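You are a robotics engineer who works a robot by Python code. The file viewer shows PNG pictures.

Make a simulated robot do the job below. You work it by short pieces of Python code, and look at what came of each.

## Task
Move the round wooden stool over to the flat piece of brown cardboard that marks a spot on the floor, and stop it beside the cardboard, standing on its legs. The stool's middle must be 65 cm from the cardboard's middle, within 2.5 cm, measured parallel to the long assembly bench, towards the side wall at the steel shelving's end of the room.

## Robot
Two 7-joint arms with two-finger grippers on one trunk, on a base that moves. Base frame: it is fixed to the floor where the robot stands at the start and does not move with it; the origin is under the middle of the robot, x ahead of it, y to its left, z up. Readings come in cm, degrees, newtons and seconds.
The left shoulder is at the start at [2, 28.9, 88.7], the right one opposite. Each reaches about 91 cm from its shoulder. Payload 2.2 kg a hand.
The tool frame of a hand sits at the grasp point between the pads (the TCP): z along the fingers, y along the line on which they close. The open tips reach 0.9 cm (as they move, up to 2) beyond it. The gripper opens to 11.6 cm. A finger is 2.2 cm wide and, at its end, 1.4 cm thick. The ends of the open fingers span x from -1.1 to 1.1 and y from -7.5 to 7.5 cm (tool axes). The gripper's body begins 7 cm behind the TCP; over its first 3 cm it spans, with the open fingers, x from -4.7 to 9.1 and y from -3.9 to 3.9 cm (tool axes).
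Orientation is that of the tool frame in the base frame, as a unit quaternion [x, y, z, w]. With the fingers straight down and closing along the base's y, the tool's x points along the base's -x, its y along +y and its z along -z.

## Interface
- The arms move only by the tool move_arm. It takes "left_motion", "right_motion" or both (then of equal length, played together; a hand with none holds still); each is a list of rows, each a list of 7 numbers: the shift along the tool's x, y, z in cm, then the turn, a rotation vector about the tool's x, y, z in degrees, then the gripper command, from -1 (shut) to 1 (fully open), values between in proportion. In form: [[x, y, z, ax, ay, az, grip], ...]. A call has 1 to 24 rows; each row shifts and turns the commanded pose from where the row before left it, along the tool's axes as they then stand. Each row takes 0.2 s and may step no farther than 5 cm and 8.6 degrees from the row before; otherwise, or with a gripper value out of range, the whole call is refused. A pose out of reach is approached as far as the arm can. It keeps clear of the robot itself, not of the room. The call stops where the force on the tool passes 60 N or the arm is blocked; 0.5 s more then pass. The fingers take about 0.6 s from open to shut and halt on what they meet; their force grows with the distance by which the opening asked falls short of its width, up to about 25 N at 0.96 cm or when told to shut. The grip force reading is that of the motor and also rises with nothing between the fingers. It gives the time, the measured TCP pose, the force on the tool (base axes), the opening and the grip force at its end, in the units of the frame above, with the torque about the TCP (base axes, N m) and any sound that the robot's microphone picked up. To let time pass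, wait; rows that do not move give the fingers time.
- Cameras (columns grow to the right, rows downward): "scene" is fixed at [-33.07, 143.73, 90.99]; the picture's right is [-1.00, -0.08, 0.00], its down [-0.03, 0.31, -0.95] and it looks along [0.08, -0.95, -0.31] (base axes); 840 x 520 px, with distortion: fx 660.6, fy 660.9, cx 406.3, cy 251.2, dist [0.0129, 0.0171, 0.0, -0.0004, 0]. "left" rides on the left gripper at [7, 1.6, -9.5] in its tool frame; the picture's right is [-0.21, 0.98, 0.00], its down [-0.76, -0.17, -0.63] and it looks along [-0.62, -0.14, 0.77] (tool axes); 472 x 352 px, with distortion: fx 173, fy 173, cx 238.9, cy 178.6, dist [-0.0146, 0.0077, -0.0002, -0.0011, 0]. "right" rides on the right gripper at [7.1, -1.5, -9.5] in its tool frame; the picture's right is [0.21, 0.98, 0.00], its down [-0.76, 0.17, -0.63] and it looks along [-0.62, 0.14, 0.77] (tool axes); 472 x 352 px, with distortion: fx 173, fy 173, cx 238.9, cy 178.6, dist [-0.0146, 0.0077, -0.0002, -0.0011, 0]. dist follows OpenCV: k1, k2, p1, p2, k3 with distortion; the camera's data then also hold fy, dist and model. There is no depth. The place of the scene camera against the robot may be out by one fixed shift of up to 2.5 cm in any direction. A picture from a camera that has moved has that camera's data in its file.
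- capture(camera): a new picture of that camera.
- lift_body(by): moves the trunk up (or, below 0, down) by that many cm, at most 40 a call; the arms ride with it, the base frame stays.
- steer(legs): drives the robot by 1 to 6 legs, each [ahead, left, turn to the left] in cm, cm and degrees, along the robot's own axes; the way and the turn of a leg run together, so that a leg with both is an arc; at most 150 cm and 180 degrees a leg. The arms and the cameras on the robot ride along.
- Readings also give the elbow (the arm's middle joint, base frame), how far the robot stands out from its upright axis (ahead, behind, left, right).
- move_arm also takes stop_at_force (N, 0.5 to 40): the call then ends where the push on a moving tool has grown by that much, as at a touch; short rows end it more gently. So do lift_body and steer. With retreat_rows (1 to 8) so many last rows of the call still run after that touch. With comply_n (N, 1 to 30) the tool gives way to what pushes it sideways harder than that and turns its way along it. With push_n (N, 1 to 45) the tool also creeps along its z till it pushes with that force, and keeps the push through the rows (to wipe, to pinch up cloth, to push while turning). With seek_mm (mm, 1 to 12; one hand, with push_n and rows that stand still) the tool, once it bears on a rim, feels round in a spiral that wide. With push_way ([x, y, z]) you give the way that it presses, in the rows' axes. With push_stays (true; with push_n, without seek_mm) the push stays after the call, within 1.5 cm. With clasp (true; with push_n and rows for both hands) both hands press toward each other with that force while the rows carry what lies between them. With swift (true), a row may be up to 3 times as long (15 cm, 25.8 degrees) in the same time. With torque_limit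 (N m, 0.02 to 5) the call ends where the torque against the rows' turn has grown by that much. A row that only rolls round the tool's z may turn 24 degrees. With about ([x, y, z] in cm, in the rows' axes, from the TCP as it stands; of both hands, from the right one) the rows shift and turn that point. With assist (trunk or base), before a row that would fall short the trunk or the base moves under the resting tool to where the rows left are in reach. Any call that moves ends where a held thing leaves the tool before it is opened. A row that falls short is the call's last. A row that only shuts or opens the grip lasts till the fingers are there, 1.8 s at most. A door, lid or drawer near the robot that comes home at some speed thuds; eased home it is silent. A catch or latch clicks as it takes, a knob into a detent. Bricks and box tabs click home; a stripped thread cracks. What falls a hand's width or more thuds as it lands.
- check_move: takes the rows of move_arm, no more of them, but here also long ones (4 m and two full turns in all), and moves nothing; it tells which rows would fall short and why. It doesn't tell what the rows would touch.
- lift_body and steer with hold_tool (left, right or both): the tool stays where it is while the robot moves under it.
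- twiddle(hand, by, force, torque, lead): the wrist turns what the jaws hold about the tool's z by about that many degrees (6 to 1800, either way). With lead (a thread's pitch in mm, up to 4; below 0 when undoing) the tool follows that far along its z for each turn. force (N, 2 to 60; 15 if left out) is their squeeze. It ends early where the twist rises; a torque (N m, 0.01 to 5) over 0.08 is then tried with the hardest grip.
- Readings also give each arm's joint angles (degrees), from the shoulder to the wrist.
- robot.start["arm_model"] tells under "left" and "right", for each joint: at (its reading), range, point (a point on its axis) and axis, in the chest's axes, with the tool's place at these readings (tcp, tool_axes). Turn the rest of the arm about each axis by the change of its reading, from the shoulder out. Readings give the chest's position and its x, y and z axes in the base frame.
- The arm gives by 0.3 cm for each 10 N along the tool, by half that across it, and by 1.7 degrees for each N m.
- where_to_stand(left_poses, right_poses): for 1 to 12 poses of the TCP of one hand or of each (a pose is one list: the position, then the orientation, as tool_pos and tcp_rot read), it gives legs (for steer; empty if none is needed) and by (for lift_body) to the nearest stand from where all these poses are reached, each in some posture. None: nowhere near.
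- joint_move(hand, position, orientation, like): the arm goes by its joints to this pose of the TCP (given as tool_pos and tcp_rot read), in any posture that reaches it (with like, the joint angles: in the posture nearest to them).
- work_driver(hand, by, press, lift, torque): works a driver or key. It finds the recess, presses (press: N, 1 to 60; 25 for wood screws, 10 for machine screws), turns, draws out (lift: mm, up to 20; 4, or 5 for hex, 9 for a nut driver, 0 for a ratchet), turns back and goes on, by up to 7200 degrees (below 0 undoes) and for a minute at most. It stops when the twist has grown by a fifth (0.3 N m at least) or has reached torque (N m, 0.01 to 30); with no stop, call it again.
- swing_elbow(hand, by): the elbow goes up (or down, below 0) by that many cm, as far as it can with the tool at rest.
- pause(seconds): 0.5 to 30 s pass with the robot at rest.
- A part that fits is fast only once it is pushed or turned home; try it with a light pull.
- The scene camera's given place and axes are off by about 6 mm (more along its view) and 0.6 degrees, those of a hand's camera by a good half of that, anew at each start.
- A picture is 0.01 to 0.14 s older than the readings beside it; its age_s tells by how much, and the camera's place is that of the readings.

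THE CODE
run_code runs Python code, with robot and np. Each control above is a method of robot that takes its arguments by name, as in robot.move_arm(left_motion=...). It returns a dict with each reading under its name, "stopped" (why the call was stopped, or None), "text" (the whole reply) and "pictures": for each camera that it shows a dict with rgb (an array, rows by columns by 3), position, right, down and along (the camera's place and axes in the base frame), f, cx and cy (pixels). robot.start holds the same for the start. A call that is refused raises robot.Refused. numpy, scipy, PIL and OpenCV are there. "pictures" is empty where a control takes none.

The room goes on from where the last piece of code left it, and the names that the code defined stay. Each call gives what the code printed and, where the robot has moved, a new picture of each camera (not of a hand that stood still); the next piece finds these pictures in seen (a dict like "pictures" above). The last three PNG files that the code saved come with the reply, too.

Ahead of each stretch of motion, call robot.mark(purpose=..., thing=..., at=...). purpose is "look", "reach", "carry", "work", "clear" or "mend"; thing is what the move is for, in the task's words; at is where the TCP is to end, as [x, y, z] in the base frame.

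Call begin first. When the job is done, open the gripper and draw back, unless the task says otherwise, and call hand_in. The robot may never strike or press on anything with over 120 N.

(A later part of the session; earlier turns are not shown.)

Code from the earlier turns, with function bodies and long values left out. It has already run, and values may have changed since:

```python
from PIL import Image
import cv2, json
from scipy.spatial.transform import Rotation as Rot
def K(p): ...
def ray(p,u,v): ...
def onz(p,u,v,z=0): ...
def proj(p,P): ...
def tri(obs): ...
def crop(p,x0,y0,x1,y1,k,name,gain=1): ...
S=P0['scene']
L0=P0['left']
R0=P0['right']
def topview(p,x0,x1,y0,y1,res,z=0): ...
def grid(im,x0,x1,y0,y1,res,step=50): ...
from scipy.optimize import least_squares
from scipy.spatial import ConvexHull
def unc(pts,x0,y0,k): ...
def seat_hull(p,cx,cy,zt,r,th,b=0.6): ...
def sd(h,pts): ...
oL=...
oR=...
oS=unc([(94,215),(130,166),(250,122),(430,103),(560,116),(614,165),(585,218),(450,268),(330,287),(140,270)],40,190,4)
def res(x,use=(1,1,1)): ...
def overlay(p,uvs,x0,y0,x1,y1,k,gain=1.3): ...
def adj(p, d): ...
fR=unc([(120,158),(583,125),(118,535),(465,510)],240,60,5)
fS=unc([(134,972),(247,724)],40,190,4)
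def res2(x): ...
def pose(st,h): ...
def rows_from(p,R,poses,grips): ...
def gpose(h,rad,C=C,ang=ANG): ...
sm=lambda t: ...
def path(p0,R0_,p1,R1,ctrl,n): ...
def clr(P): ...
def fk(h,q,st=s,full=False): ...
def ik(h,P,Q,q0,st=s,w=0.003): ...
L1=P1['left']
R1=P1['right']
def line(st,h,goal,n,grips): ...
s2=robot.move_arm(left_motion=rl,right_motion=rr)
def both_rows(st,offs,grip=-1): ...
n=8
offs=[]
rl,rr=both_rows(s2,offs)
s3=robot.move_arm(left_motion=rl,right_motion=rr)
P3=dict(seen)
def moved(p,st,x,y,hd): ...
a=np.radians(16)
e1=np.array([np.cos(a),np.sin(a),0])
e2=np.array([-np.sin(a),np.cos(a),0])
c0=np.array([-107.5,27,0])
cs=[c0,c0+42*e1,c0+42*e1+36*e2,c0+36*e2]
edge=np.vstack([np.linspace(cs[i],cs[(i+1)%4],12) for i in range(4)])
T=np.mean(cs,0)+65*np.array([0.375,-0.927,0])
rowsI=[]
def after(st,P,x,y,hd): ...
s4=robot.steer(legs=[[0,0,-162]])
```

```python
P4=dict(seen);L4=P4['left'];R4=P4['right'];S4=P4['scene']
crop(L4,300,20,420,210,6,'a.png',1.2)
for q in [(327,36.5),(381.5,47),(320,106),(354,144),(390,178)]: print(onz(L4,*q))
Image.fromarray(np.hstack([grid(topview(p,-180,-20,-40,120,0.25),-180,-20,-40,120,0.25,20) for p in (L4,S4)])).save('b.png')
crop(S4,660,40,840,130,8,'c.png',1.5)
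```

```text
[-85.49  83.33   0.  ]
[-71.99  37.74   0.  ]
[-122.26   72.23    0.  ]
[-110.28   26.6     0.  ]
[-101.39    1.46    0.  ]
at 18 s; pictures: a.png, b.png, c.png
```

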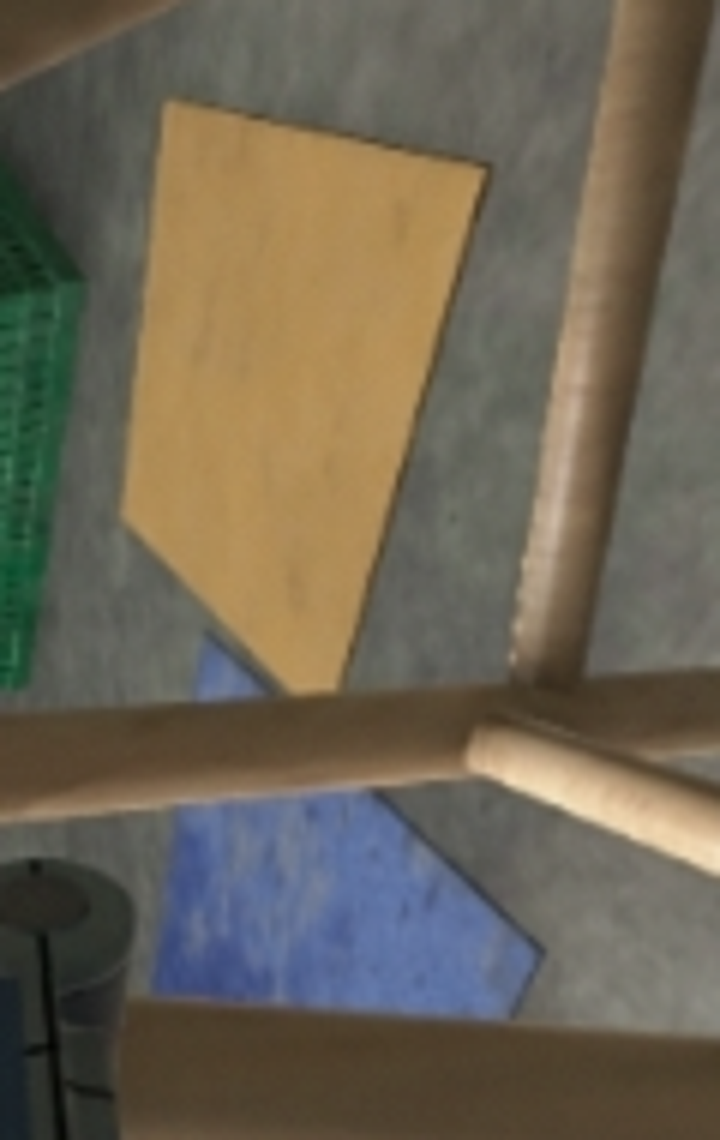

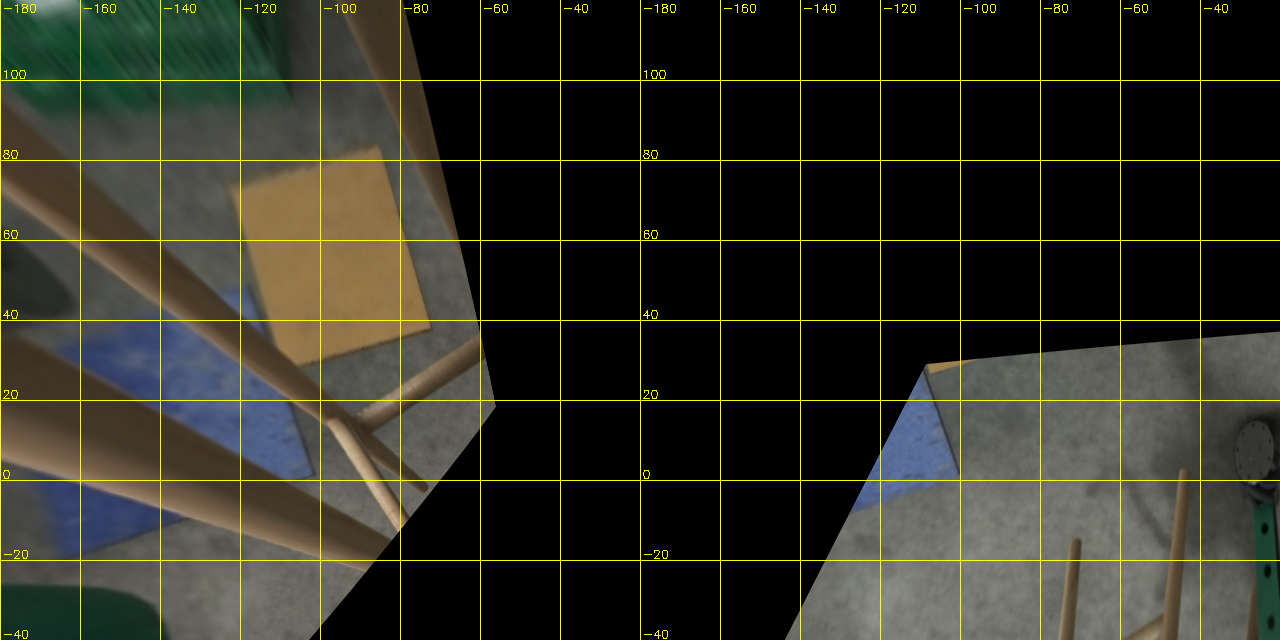

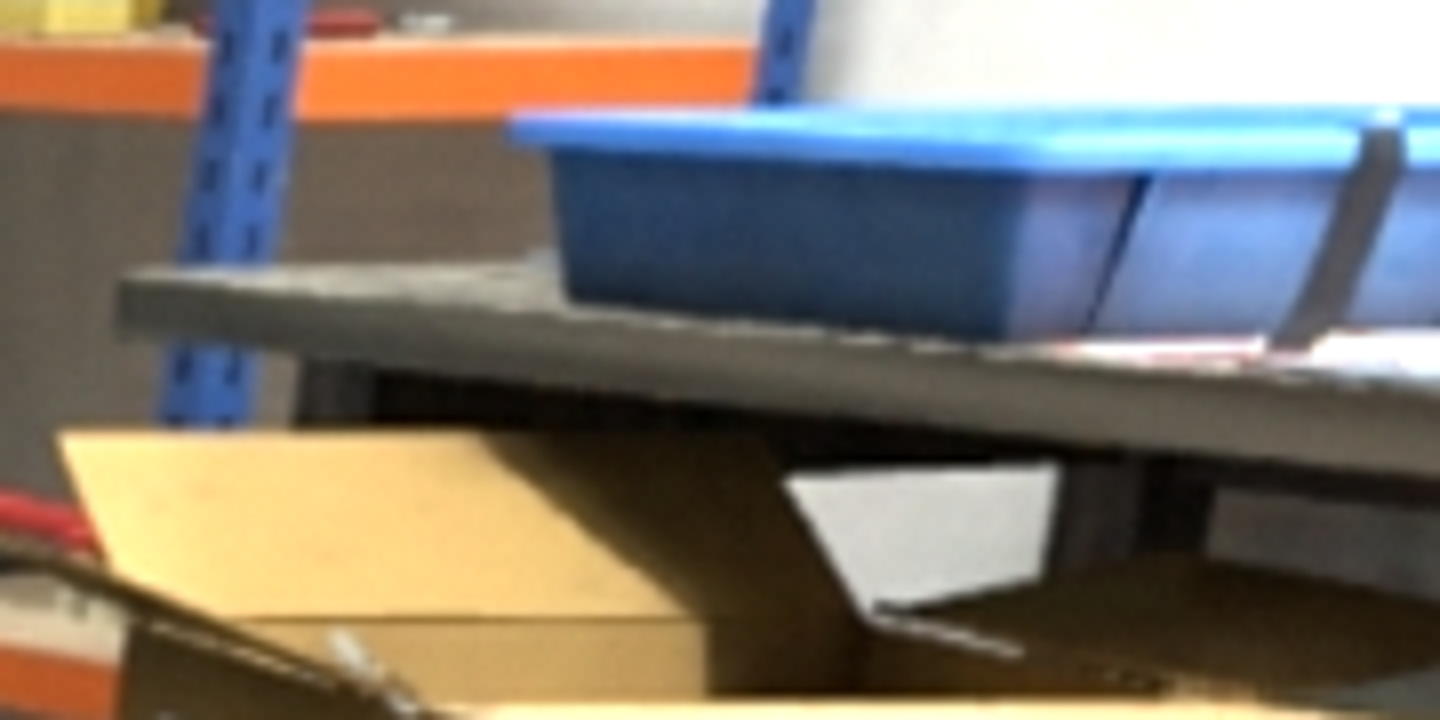

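```python
views={'S':('scene',S),'S4':('scene',S4),'L0':('left',L0),'R0':('right',R0),'L1':('left',L1),'R1':('right',R1),'L3':('left',P3['left']),'R3':('right',P3['right']),'L4':('left',L4),'R4':('right',R4)}
def room_lines(th,A0,A1,B0,B1,H,hs):
    t=np.radians(th);a=np.array([np.cos(t),np.sin(t),0]);b=np.array([-np.sin(t),np.cos(t),0]);z=np.array([0,0,1.])
    f=lambda A,B,Z:A*a+B*b+Z*z
    d={}
    for n,Z in(('sk',hs),('ce',H)):
        d[n+'A1']=(f(A1,B0,Z),f(A1,B1,Z));d[n+'A0']=(f(A0,B0,Z),f(A0,B1,Z));d[n+'B0']=(f(A0,B0,Z),f(A1,B0,Z));d[n+'B1']=(f(A0,B1,Z),f(A1,B1,Z))
    for i,A in enumerate((A0,A1)):
        for j,B in enumerate((B0,B1)): d['v%d%d'%(i,j)]=(f(A,B,0),f(A,B,H))
    return d
lsd=cv2.createLineSegmentDetector()
segs={};tiles=[]
for k,(c,p) in views.items():
    g=cv2.cvtColor(p['rgb'],cv2.COLOR_RGB2GRAY);ls=lsd.detect(g)[0].reshape(-1,4)
    im=cv2.resize(p['rgb'],None,fx=2,fy=2,interpolation=cv2.INTER_CUBIC);out=[]
    for l in ls:
        if np.hypot(l[2]-l[0],l[3]-l[1])<28: continue
        n=np.cross(ray(p,*l[:2]),ray(p,*l[2:]));n/=np.linalg.norm(n)
        ang=np.degrees(np.arctan2(n[0],-n[1]))%180
        if abs(ang%90-22)<5:
            out.append((l,ang));cv2.line(im,tuple((l[:2]*2).astype(int)),tuple((l[2:]*2).astype(int)),(255,0,0),1)
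            cv2.putText(im,'%.1f'%ang,tuple((l[:2]+l[2:]).astype(int)),0,0.5,(255,255,0),1)
    segs[k]=out;tiles.append(im)
Image.fromarray(tiles[0]).save('a.png')
Image.fromarray(np.vstack([np.hstack(tiles[2:4]),np.hstack(tiles[4:6])])).save('b.png')
Image.fromarray(np.vstack([np.hstack(tiles[6:8]),np.hstack(tiles[8:10])])).save('c.png')
```

```text
at 18 s; pictures: a.png, b.png, c.png
```

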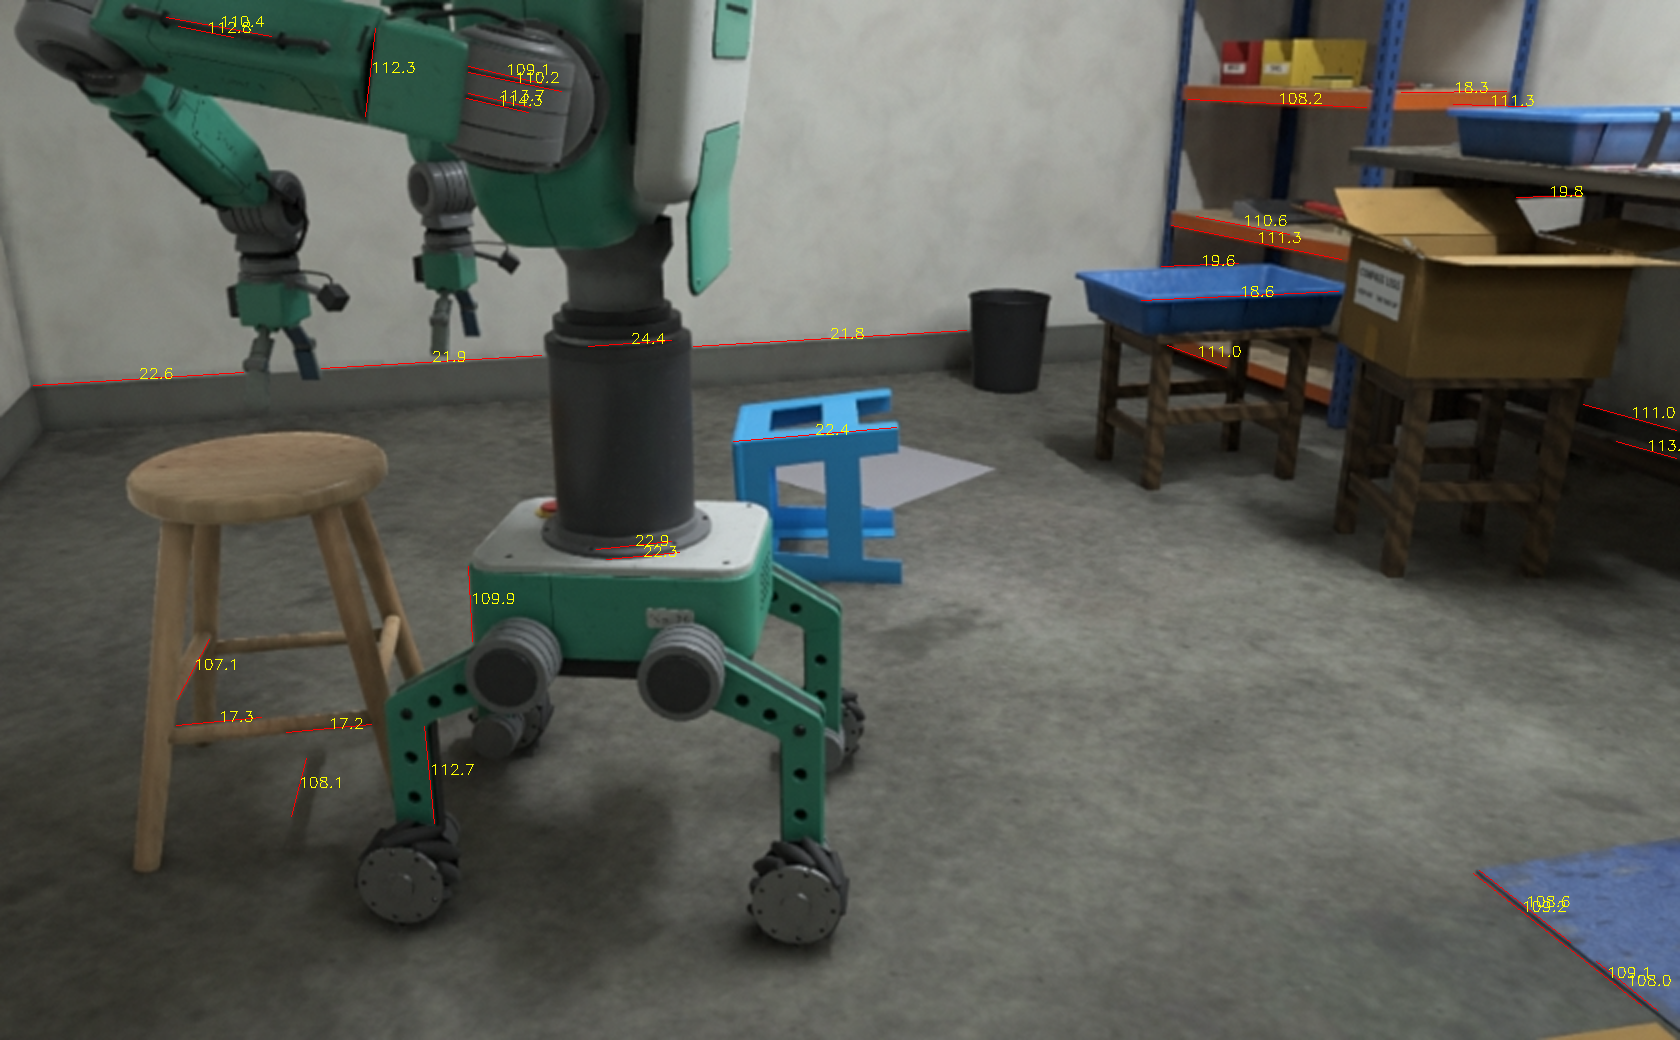

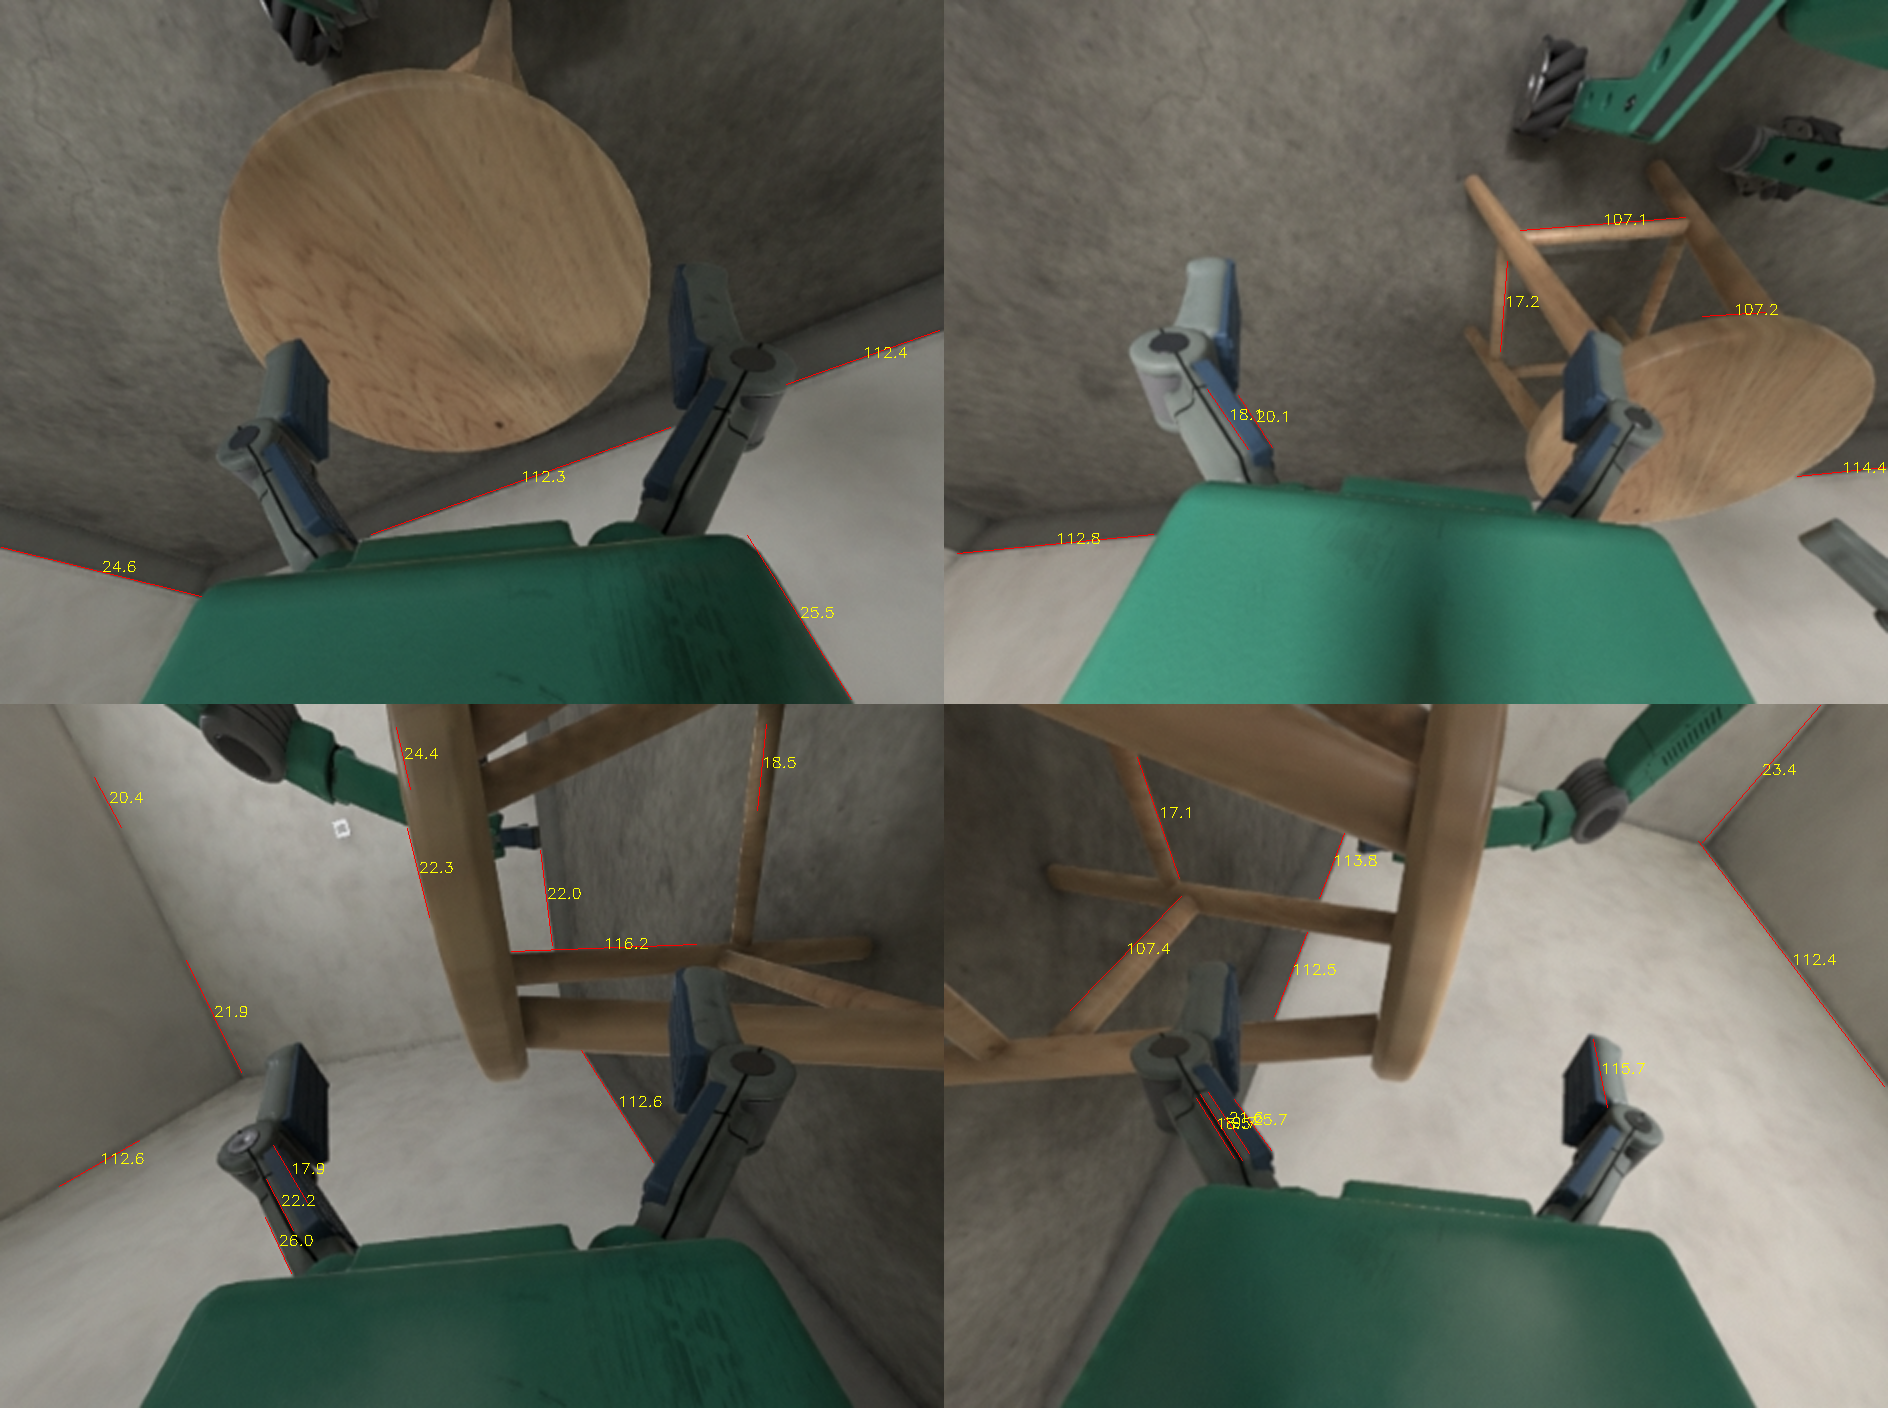

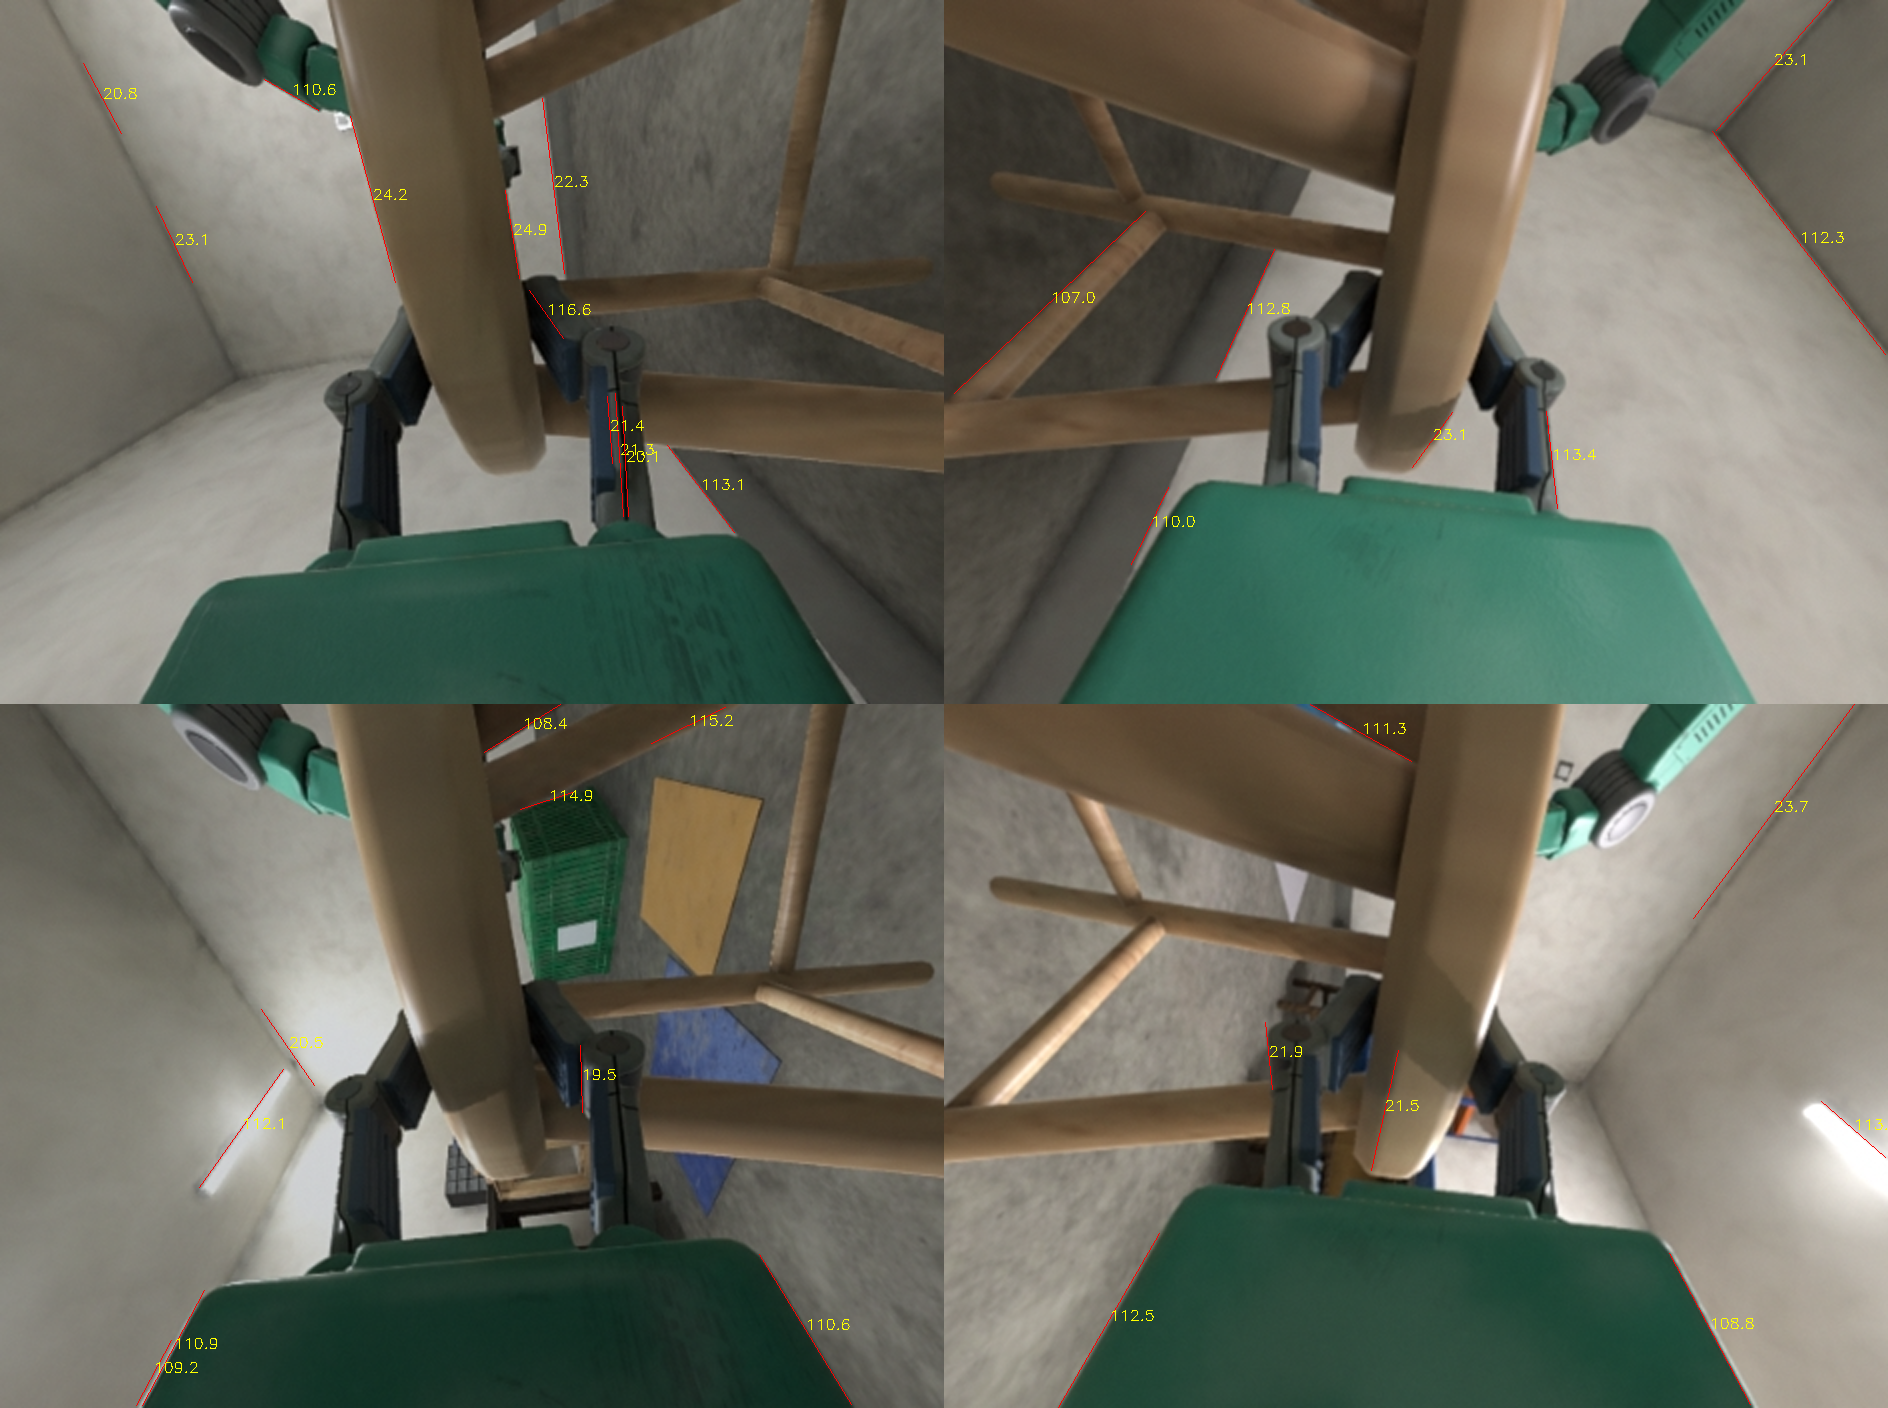

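```python
from scipy.ndimage import map_coordinates
def edgepts(p,a,b,n=8,w=3,ch=None):
    im=p['rgb'].astype(float);g=im.mean(2) if ch is None else im@np.array(ch,float)
    a=np.array(a,float);b=np.array(b,float);d=(b-a)/np.linalg.norm(b-a);nr=np.array([-d[1],d[0]]);ts=np.arange(-w,w+.01,0.1);out=[]
    for c in np.linspace(a,b,n):
        pr_=np.mean([map_coordinates(g,(c+k*d+ts[:,None]*nr)[:,::-1].T,order=3,mode='nearest') for k in(-1,0,1)],0)
        gr_=np.abs(np.gradient(pr_));i=gr_.argmax();m=(gr_>0.6*gr_[i])&(abs(ts-ts[i])<1.2)
        out.append(c+nr*np.average(ts[m],weights=gr_[m]))
    return np.array(out)
LO=[] # view, line, points, sigma
def addl(v,name,a,b,sig=0.4,**k): LO.append((v,name,edgepts(views[v][1],a,b,**k),sig))
addl('S4','skB0',(22,192),(272,177.5),n=10);addl('S','skB0',(350,173),(480,165));addl('S','skA1',(2,208),(13,196),n=3,sig=0.8);addl('S','skA0',(797,203.5),(836,214.5),n=5,sig=0.8)
addl('L0','skA1',(190,266),(332,215));addl('L0','skA1',(397,191),(468,165.5));addl('L0','skB0',(3,274),(96,297))
addl('R0','skA1',(12,276),(100,267.5));addl('R0','skA1',(432,238),(468,235),n=4)
addl('L1','skB0',(270.5,76),(276,118),n=5);addl('L1','skB0',(263.5,16),(268,56),n=5);addl('L1','skA1',(294,178),(324,225))
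addl('R1','skA1',(199,68),(190,94),n=4);addl('R1','skA1',(180.5,118),(166.5,153),n=4)
addl('L3','skB0',(271.5,52),(282,134));addl('L3','skA1',(337,226),(364,262),n=5);addl('R3','skA1',(163.5,129),(138,186))
addl('R1','ceA1',(383,74),(468,187),sig=1.5);addl('R3','ceA1',(389,71),(468,173),sig=1.5)
for nm,a_,b_ in(('cE',(331,37),(377,46)),('cS',(380,51),(357,131)),('cN',(326.5,41),(320.3,101)),('cW',(323,109),(343,131))):
    addl('L4',nm,a_,b_,ch=[1,0,0],w=2)
def card(cx,cy,ang,w,l,z=0.4):
    a=np.radians(ang);e1=np.array([np.cos(a),np.sin(a),0])*w/2;e2=np.array([-np.sin(a),np.cos(a),0])*l/2;c=np.array([cx,cy,z])
    return {'cS':(c-e1-e2,c+e1-e2),'cN':(c-e1+e2,c+e1+e2),'cE':(c+e1-e2,c+e1+e2),'cW':(c-e1-e2,c-e1+e2)}
addl('S','cS',(785,517),(824,511.3),ch=[1,0,0],w=2,n=5);addl('S','cW',(830,512.5),(835,517),ch=[1,0,0],w=2,n=3)
def lineres(p,AB,pts):
    o=np.array(p['position']);n=np.cross(AB[0]-o,AB[1]-o);nc=np.array([p['right'],p['down'],p['along']])@n
    u=cv2.undistortPoints(pts.reshape(-1,1,2),K(p),np.array(p['dist'],float))[:,0]
    return (u@nc[:2]+nc[2])/np.hypot(*nc[:2])*p['f']
crop(S4,440,180,620,440,4,'a.png',1.2);crop(R4,150,70,210,130,12,'b.png');crop(S,470,215,510,250,16,'c.png')
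```

```text
at 18 s; pictures: a.png, b.png, c.png
```

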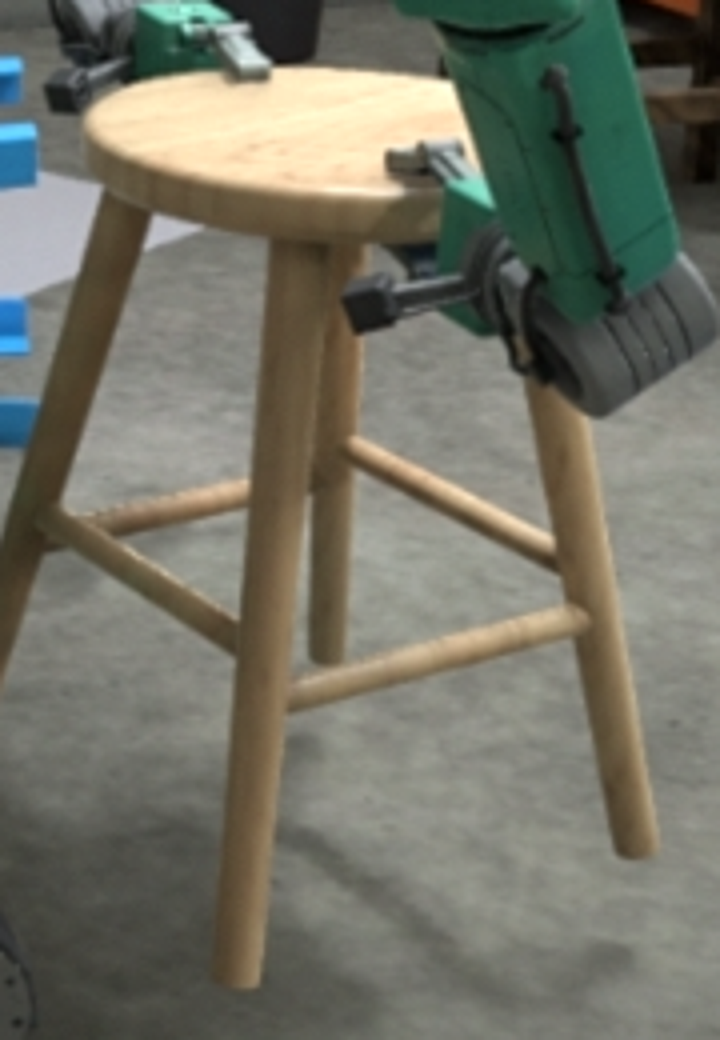

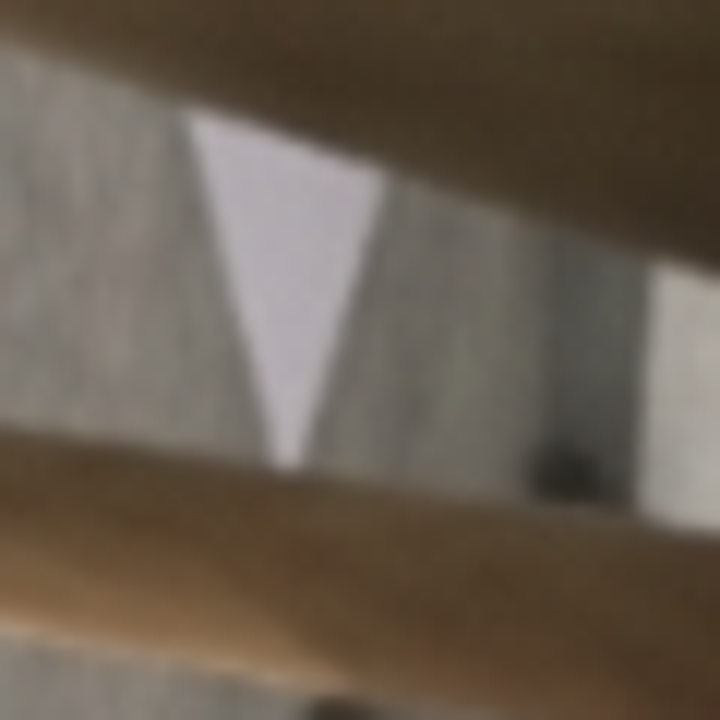

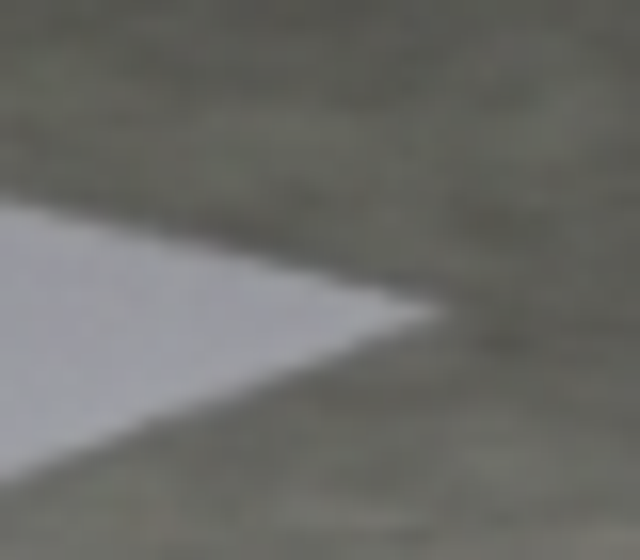

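```python
addl('R4','skB0',(204,94),(202.8,110),n=3)
PO=[('S','grey',unc([450,311],470,215,16),0.7),('R4','grey',unc([290,515],150,70,12),0.7),
    ('S','blue',unc([230,210],700,400,6),0.8),('L4','blue',unc([541,957],300,20,6),0.5),
    ('S4','f4_270',unc([238,978],440,180,4),0.7),('S4','f4_0',unc([637,848],440,180,4),0.7),('S4','f4_90',unc([327,657],440,180,4),0.7),
    ('L4','f4_0',np.array([463.5,133.5]),1.5),('R4','f4_90',np.array([26,90.5]),1.5)]
PO+=[('R0','f0_%d'%a,q,0.8) for a,q in zip((270,180,0,90),fR)]+[('S','f0_%d'%a,q,0.8) for a,q in zip((90,0),fS)]
SO=[('L0','0',oL,0.5),('R0','0',oR,0.5),('S','0',oS,0.5),('S4','4',unc([(84,130),(110,92),(180,73),(310,68),(420,76),(100,185),(190,224),(300,241),(400,243)],440,180,4),0.5),
    ('L1','0',unc([(374,10),(414,235),(470,440),(545,690),(600,754),(585,280),(615,470)],100,0,4),0.6),('R1','0',unc([(728,10),(662,370),(600,590),(515,753),(512,380),(485,550)],100,0,4),0.6)]
par={'left':np.zeros(6),'right':np.zeros(6),'scene':np.zeros(6),'room':np.array([22.4,-270,110,-238,230,280,12.]),'card':np.array([-97,55,16.5,38,47.5,0.4]),
     'grey':np.array([-51,-160.]),'blue':np.array([-101,1.]),'geo':np.array([44.7,14.6,3.1,0.6,22]),'st0':np.array([46.4,-5.6,0,0,0,-27.8]),'st4':np.array([-48,-10.1,6.7,0,0,-191.]),'dr4':np.zeros(3)}
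for v in views:
    if v[0]!='S':par['n'+v]=np.zeros(6)
states={'4':s4};held={'4':s4};onfloor=['0']
def unpack(x):
    d={};i=0
    for k,v in par.items(): d[k]=x[i:i+len(v)];i+=len(v)
    return d
def cam(d,v):
    c,p=views[v]
    if c=='scene': return adj(p,d[c])
    p=adj(p,d[c]+d['n'+v]);k=v[1:]
    if k in states: p=moved(p,states[k],*(np.array(states[k]['robot x, y, heading'])+d['dr'+k]))
    return p
def stT(d,k,P):
    t=d['st'+k];return (Rot.from_rotvec([t[3],t[4],0],degrees=True)*Rot.from_euler('z',t[5],degrees=True)).apply(np.array(P)-[0,0,43.2])+t[:3]+[0,0,43.2]
aa=np.linspace(0,2*np.pi,72,endpoint=False)
def resid(x,show=False):
    d=unpack(x);cs={v:cam(d,v) for v in views};L={**room_lines(*d['room']),**card(*d['card'])};e=[];zt,r,th,b,fr=d['geo']
    for v,n,pts,sg in LO:
        e.append(lineres(cs[v],L[n],pts)/sg)
        if show:print(v,n,e[-1]*sg)
    for v,n,q,sg in PO:
        if n[0]=='f': k,a=n[1:].split('_');a=np.radians(float(a));P=stT(d,k,[fr*np.cos(a),fr*np.sin(a),0])
        else: P=[*d[n],0.3]
        e.append((proj(cs[v],P)[0]-q)/sg)
        if show:print(v,n,e[-1]*sg)
    rings=[(r-b,zt),(r-0.3*b,zt-0.3*b),(r,zt-b),(r,zt-th+b),(r-0.3*b,zt-th+0.3*b),(r-b,zt-th)]
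    SP=np.vstack([np.c_[rr_*np.cos(aa),rr_*np.sin(aa),np.full_like(aa,z)] for rr_,z in rings])
    for v,k,o,sg in SO:
        e.append(sd(ConvexHull(proj(cs[v],stT(d,k,SP))),o)/sg)
        if show:print(v,'seat',e[-1]*sg)
    e+=[d['left']/0.25,d['right']/0.25,d['scene']/[1.2,1.2,1.2,.4,.4,.4],[(d['card'][5]-0.4)/0.15,(th-3.1)/0.15]]
    e+=[d['n'+v]/0.1 for v in views if v[0]!='S']
    prev=np.zeros(3)
    for k in states: e.append((d['dr'+k]-prev)/drs[k]);prev=d['dr'+k]
    for k in onfloor: e.append(d['st'+k][2:5]/0.02)
    for k,st in held.items():
        m=after(st,(pose(st,'left')[0]+pose(st,'right')[0])/2,*(np.array(st['robot x, y, heading'])+d['dr'+k]))
        e.append((stT(d,k,[0,0,43.3])-m)/0.25);e.append(d['st'+k][3:5]/1.0)
    return np.concatenate(e)
drs={'4':[0.7,0.7,0.5]}
def solve(show=False):
    r=least_squares(resid,np.concatenate(list(par.values())),loss='soft_l1',x_scale='jac',max_nfev=30);d=unpack(r.x)
    for k in par:par[k]=d[k].copy()
    if show:resid(r.x,True)
    for k in par:
        if k[0]!='n':print(k,par[k])
    t=np.radians(par['room'][0]);T=par['card'][:2]+65*np.array([np.sin(t),-np.cos(t)]);print('target',T,'rms',np.sqrt((r.fun**2).mean()));return T
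T=solve(True)
```

```text
S4 skB0 [ 0.07 -0.05 -0.09  0.12 -0.09  0.01  0.1  -0.06  0.07 -0.01]
S skB0 [ 0.07 -0.16 -0.12  0.21  0.04 -0.04  0.02 -0.06]
S skA1 [-0.03 -0.08 -0.08]
S skA0 [ 0.04 -0.05 -0.   -0.02  0.03]
L0 skA1 [-2.54  0.16 -0.    0.21  0.04  0.1  -0.02  0.08]
L0 skA1 [-0.11 -0.02  0.12  0.17  0.01 -0.11 -0.13 -0.04]
L0 skB0 [ 0.09  0.07  0.01  0.12  0.02 -0.09 -0.16 -0.32]
R0 skA1 [ 0.05 -0.16  0.12  0.06  0.03  0.14  0.   -0.15]
R0 skA1 [ 0.   -0.02 -0.09  0.11]
L1 skB0 [ 0.1   0.07  0.07  0.14 -0.03]
L1 skB0 [ 0.42 -1.01 -1.02  0.12  0.28]
L1 skA1 [ 0.14  0.06  0.07  0.08 -0.04 -0.08 -0.01 -0.13]
R1 skA1 [0.09 0.09 0.09 0.  ]
R1 skA1 [-0.01 -0.01 -0.03  0.02]
L3 skB0 [ 0.06 -0.08  0.   -0.08  0.1   0.03 -0.01  0.02]
L3 skA1 [ 0.09  0.1   0.06 -0.14 -0.09]
R3 skA1 [ 0.04  0.06 -0.03 -0.06 -0.08  0.01 -0.02 -0.03]
R1 ceA1 [ 0.09  0.06  0.03  0.07 -0.06 -0.14 -0.22 -0.16]
R3 ceA1 [ 0.25  0.25  0.09  0.14  0.08  0.02 -0.09 -0.13]
L4 cE [ 0.1   0.07  0.01 -0.12  0.1  -0.15 -0.1   0.11]
L4 cS [ 0.04 -0.02 -0.17 -0.05  0.07  0.07 -0.02 -0.08]
L4 cN [ 0.01 -0.1   0.14 -0.02 -0.05 -0.18  0.01  0.21]
L4 cW [-0.    0.    0.02 -0.06  0.01 -0.03 -0.   -0.13]
S cS [-0.03  0.06  0.    0.13 -0.11]
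S cW [-0.01  0.04  0.05]
R4 skB0 [-0.08  0.    0.08]
S grey [ 0.36 -0.32]
R4 grey [-0.43 -1.18]
S blue [ 0.21 -0.46]
L4 blue [ 0.07 -0.16]
S4 f4_270 [-0.28  0.42]
S4 f4_0 [-0.49  0.09]
S4 f4_90 [-0.38 -0.92]
L4 f4_0 [-3.04  0.96]
R4 f4_90 [3.38 0.33]
R0 f0_270 [0.64 0.2 ]
R0 f0_180 [-0.51 -0.24]
R0 f0_0 [-0.2  -1.52]
R0 f0_90 [-0.96 -0.8 ]
S f0_90 [0.23 0.16]
S f0_0 [0.02 0.17]
L0 seat [ 0.32 -0.26 -0.06 -0.15  0.56  0.55 -0.47 -0.76  0.24  1.12 -0.12  0.03
 -0.21  0.6   0.13  0.3  -0.69]
R0 seat [-0.05  0.78  0.01 -0.25 -0.36  0.35 -0.07  0.24 -0.35 -0.17  0.27  0.48
 -0.17 -0.67 -0.07]
S seat [-0.05 -0.89  0.07 -0.02 -0.03  0.02 -0.71 -0.09  0.61 -0.06]
S4 seat [-0.22  0.87  0.68  0.07  0.38  0.05  0.51  0.32  0.09]
L1 seat [-0.07  0.54 -1.17 -0.17 -0.13  0.07 -0.37]
R1 seat [-0.16  0.37 -0.23 -0.18  0.07 -0.27]
left [-0.14 -0.01  0.38 -0.18  0.29  0.08]
right [ 0.09  0.29 -0.22 -0.05  0.29  0.05]
scene [-0.27 -1.34  0.1  -0.37  0.33 -0.22]
room [ 2.25e+01 -2.52e+02  1.11e+02 -2.24e+02 -2.52e+09  2.56e+02  1.22e+01]
card [-97.25  53.76  16.42  37.66  45.91   0.49]
grey [ -52.84 -158.34]
blue [-101.66    0.59]
geo [44.96 14.6   3.08  0.83 21.69]
st0 [ 46.49  -5.68   0.     0.    -0.   -28.23]
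st4 [ -48.37   -9.9     6.49    0.2    -0.15 -191.43]
dr4 [-0.4   0.24  0.23]
target [-72.42  -6.31] rms 0.6541535742379204
at 18 s; pictures: none, as the robot has not moved
```

```python
par['room'][4]=230
b0=np.array(s4['robot x, y, heading'])+par['dr4']
R2=lambda a:np.array([[np.cos(np.radians(a)),-np.sin(np.radians(a))],[np.sin(np.radians(a)),np.cos(np.radians(a))]])
loc=R2(-b0[2])@(par['st4'][:2]-b0[:2]);turn=-15.
b1=T-R2(b0[2]+turn)@loc
dl=R2(-b0[2]-turn/2)@(b1-b0[:2])/np.sinc(np.radians(turn/2)/np.pi)
print(loc,b1,dl)
robot.mark(purpose='carry',thing='round wooden stool',at=[float(v) for v in after(s4,s4['left_tool_pos'],*b1,b0[2]+turn)])
s5=robot.steer(legs=[[float(dl[0]),float(dl[1]),turn]]);print(s5['text'])
print((pose(s5,'left')[0]+pose(s5,'right')[0])/2)
```

```text
[48.74 -4.14] [-23.55  -8.64] [24.26  5.18]
time: 19.6
left_tool_pos: [-70.67, -18.81, 49.92]
left_tcp_rot: [0.709, 0.038, -0.036, -0.704]
left_contact_force: [0.2, 3.8, -16.0]
left_wrist_torque: [-0.35, -0.09, -0.01]
left_finger_gap: 3.02
left_finger_force: 25.0
left_joint angles: [76.7, 25.9, 40.3, 77.7, 55.3, -60.1, -73.3]
left_elbow: [-55.25, -53.22, 78.71]
right_tool_pos: [-73.12, 5.3, 49.97]
right_tcp_rot: [0.711, 0.034, 0.036, 0.702]
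right_contact_force: [-0.1, -2.5, -17.6]
right_wrist_torque: [0.41, 0.0, -0.03]
right_finger_gap: 3.07
right_finger_force: 24.7
right_joint angles: [74.6, 31.2, 43.7, 66.2, 37.2, -71.7, -59.0]
right_elbow: [-57.15, 35.32, 77.84]
trunk travel left (down, up): [-3.0, 46.0]
robot x, y, heading: [-23.1, -9.07, -178.0]
stands out: [56.5, 30.5, 51.2, 54.0]
chest position: [-23.63, -9.1, 88.54]
chest axes: [[-0.9993, -0.0361, -0.0082], [0.0361, -0.9993, 0.0008], [-0.0082, 0.0005, 1.0]]
[-71.9   -6.75  49.95]
at 20 s; pictures: scene, right, left
```

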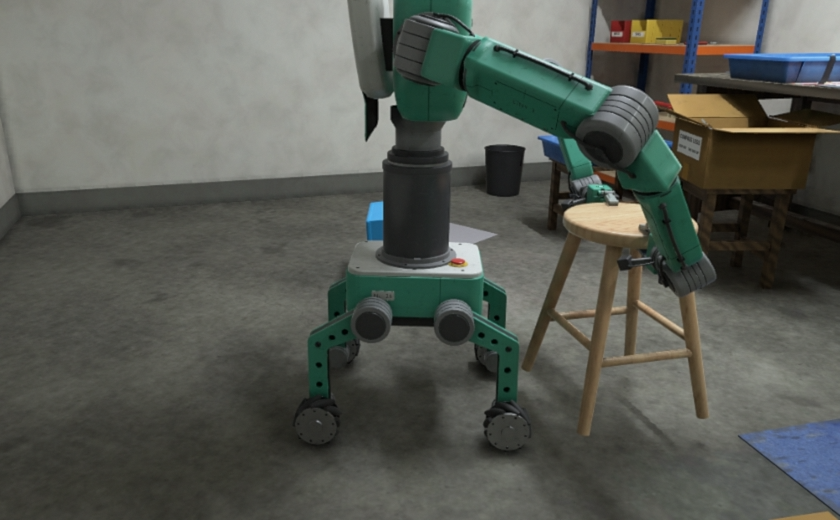

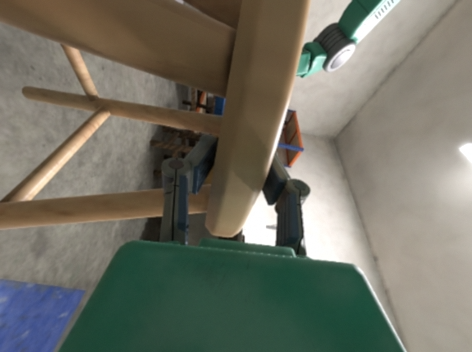

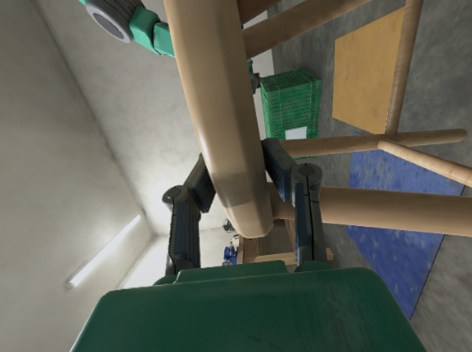

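```python
P5=dict(seen);L5=P5['left'];R5=P5['right'];S5=P5['scene']
crop(S5,510,190,730,445,4,'a.png',1.2);crop(L5,222,0,472,330,4,'b.png',1.4)
crop(S,740,150,840,250,10,'c.png',3.5)
```

```text
at 20 s; pictures: a.png, b.png, c.png
```

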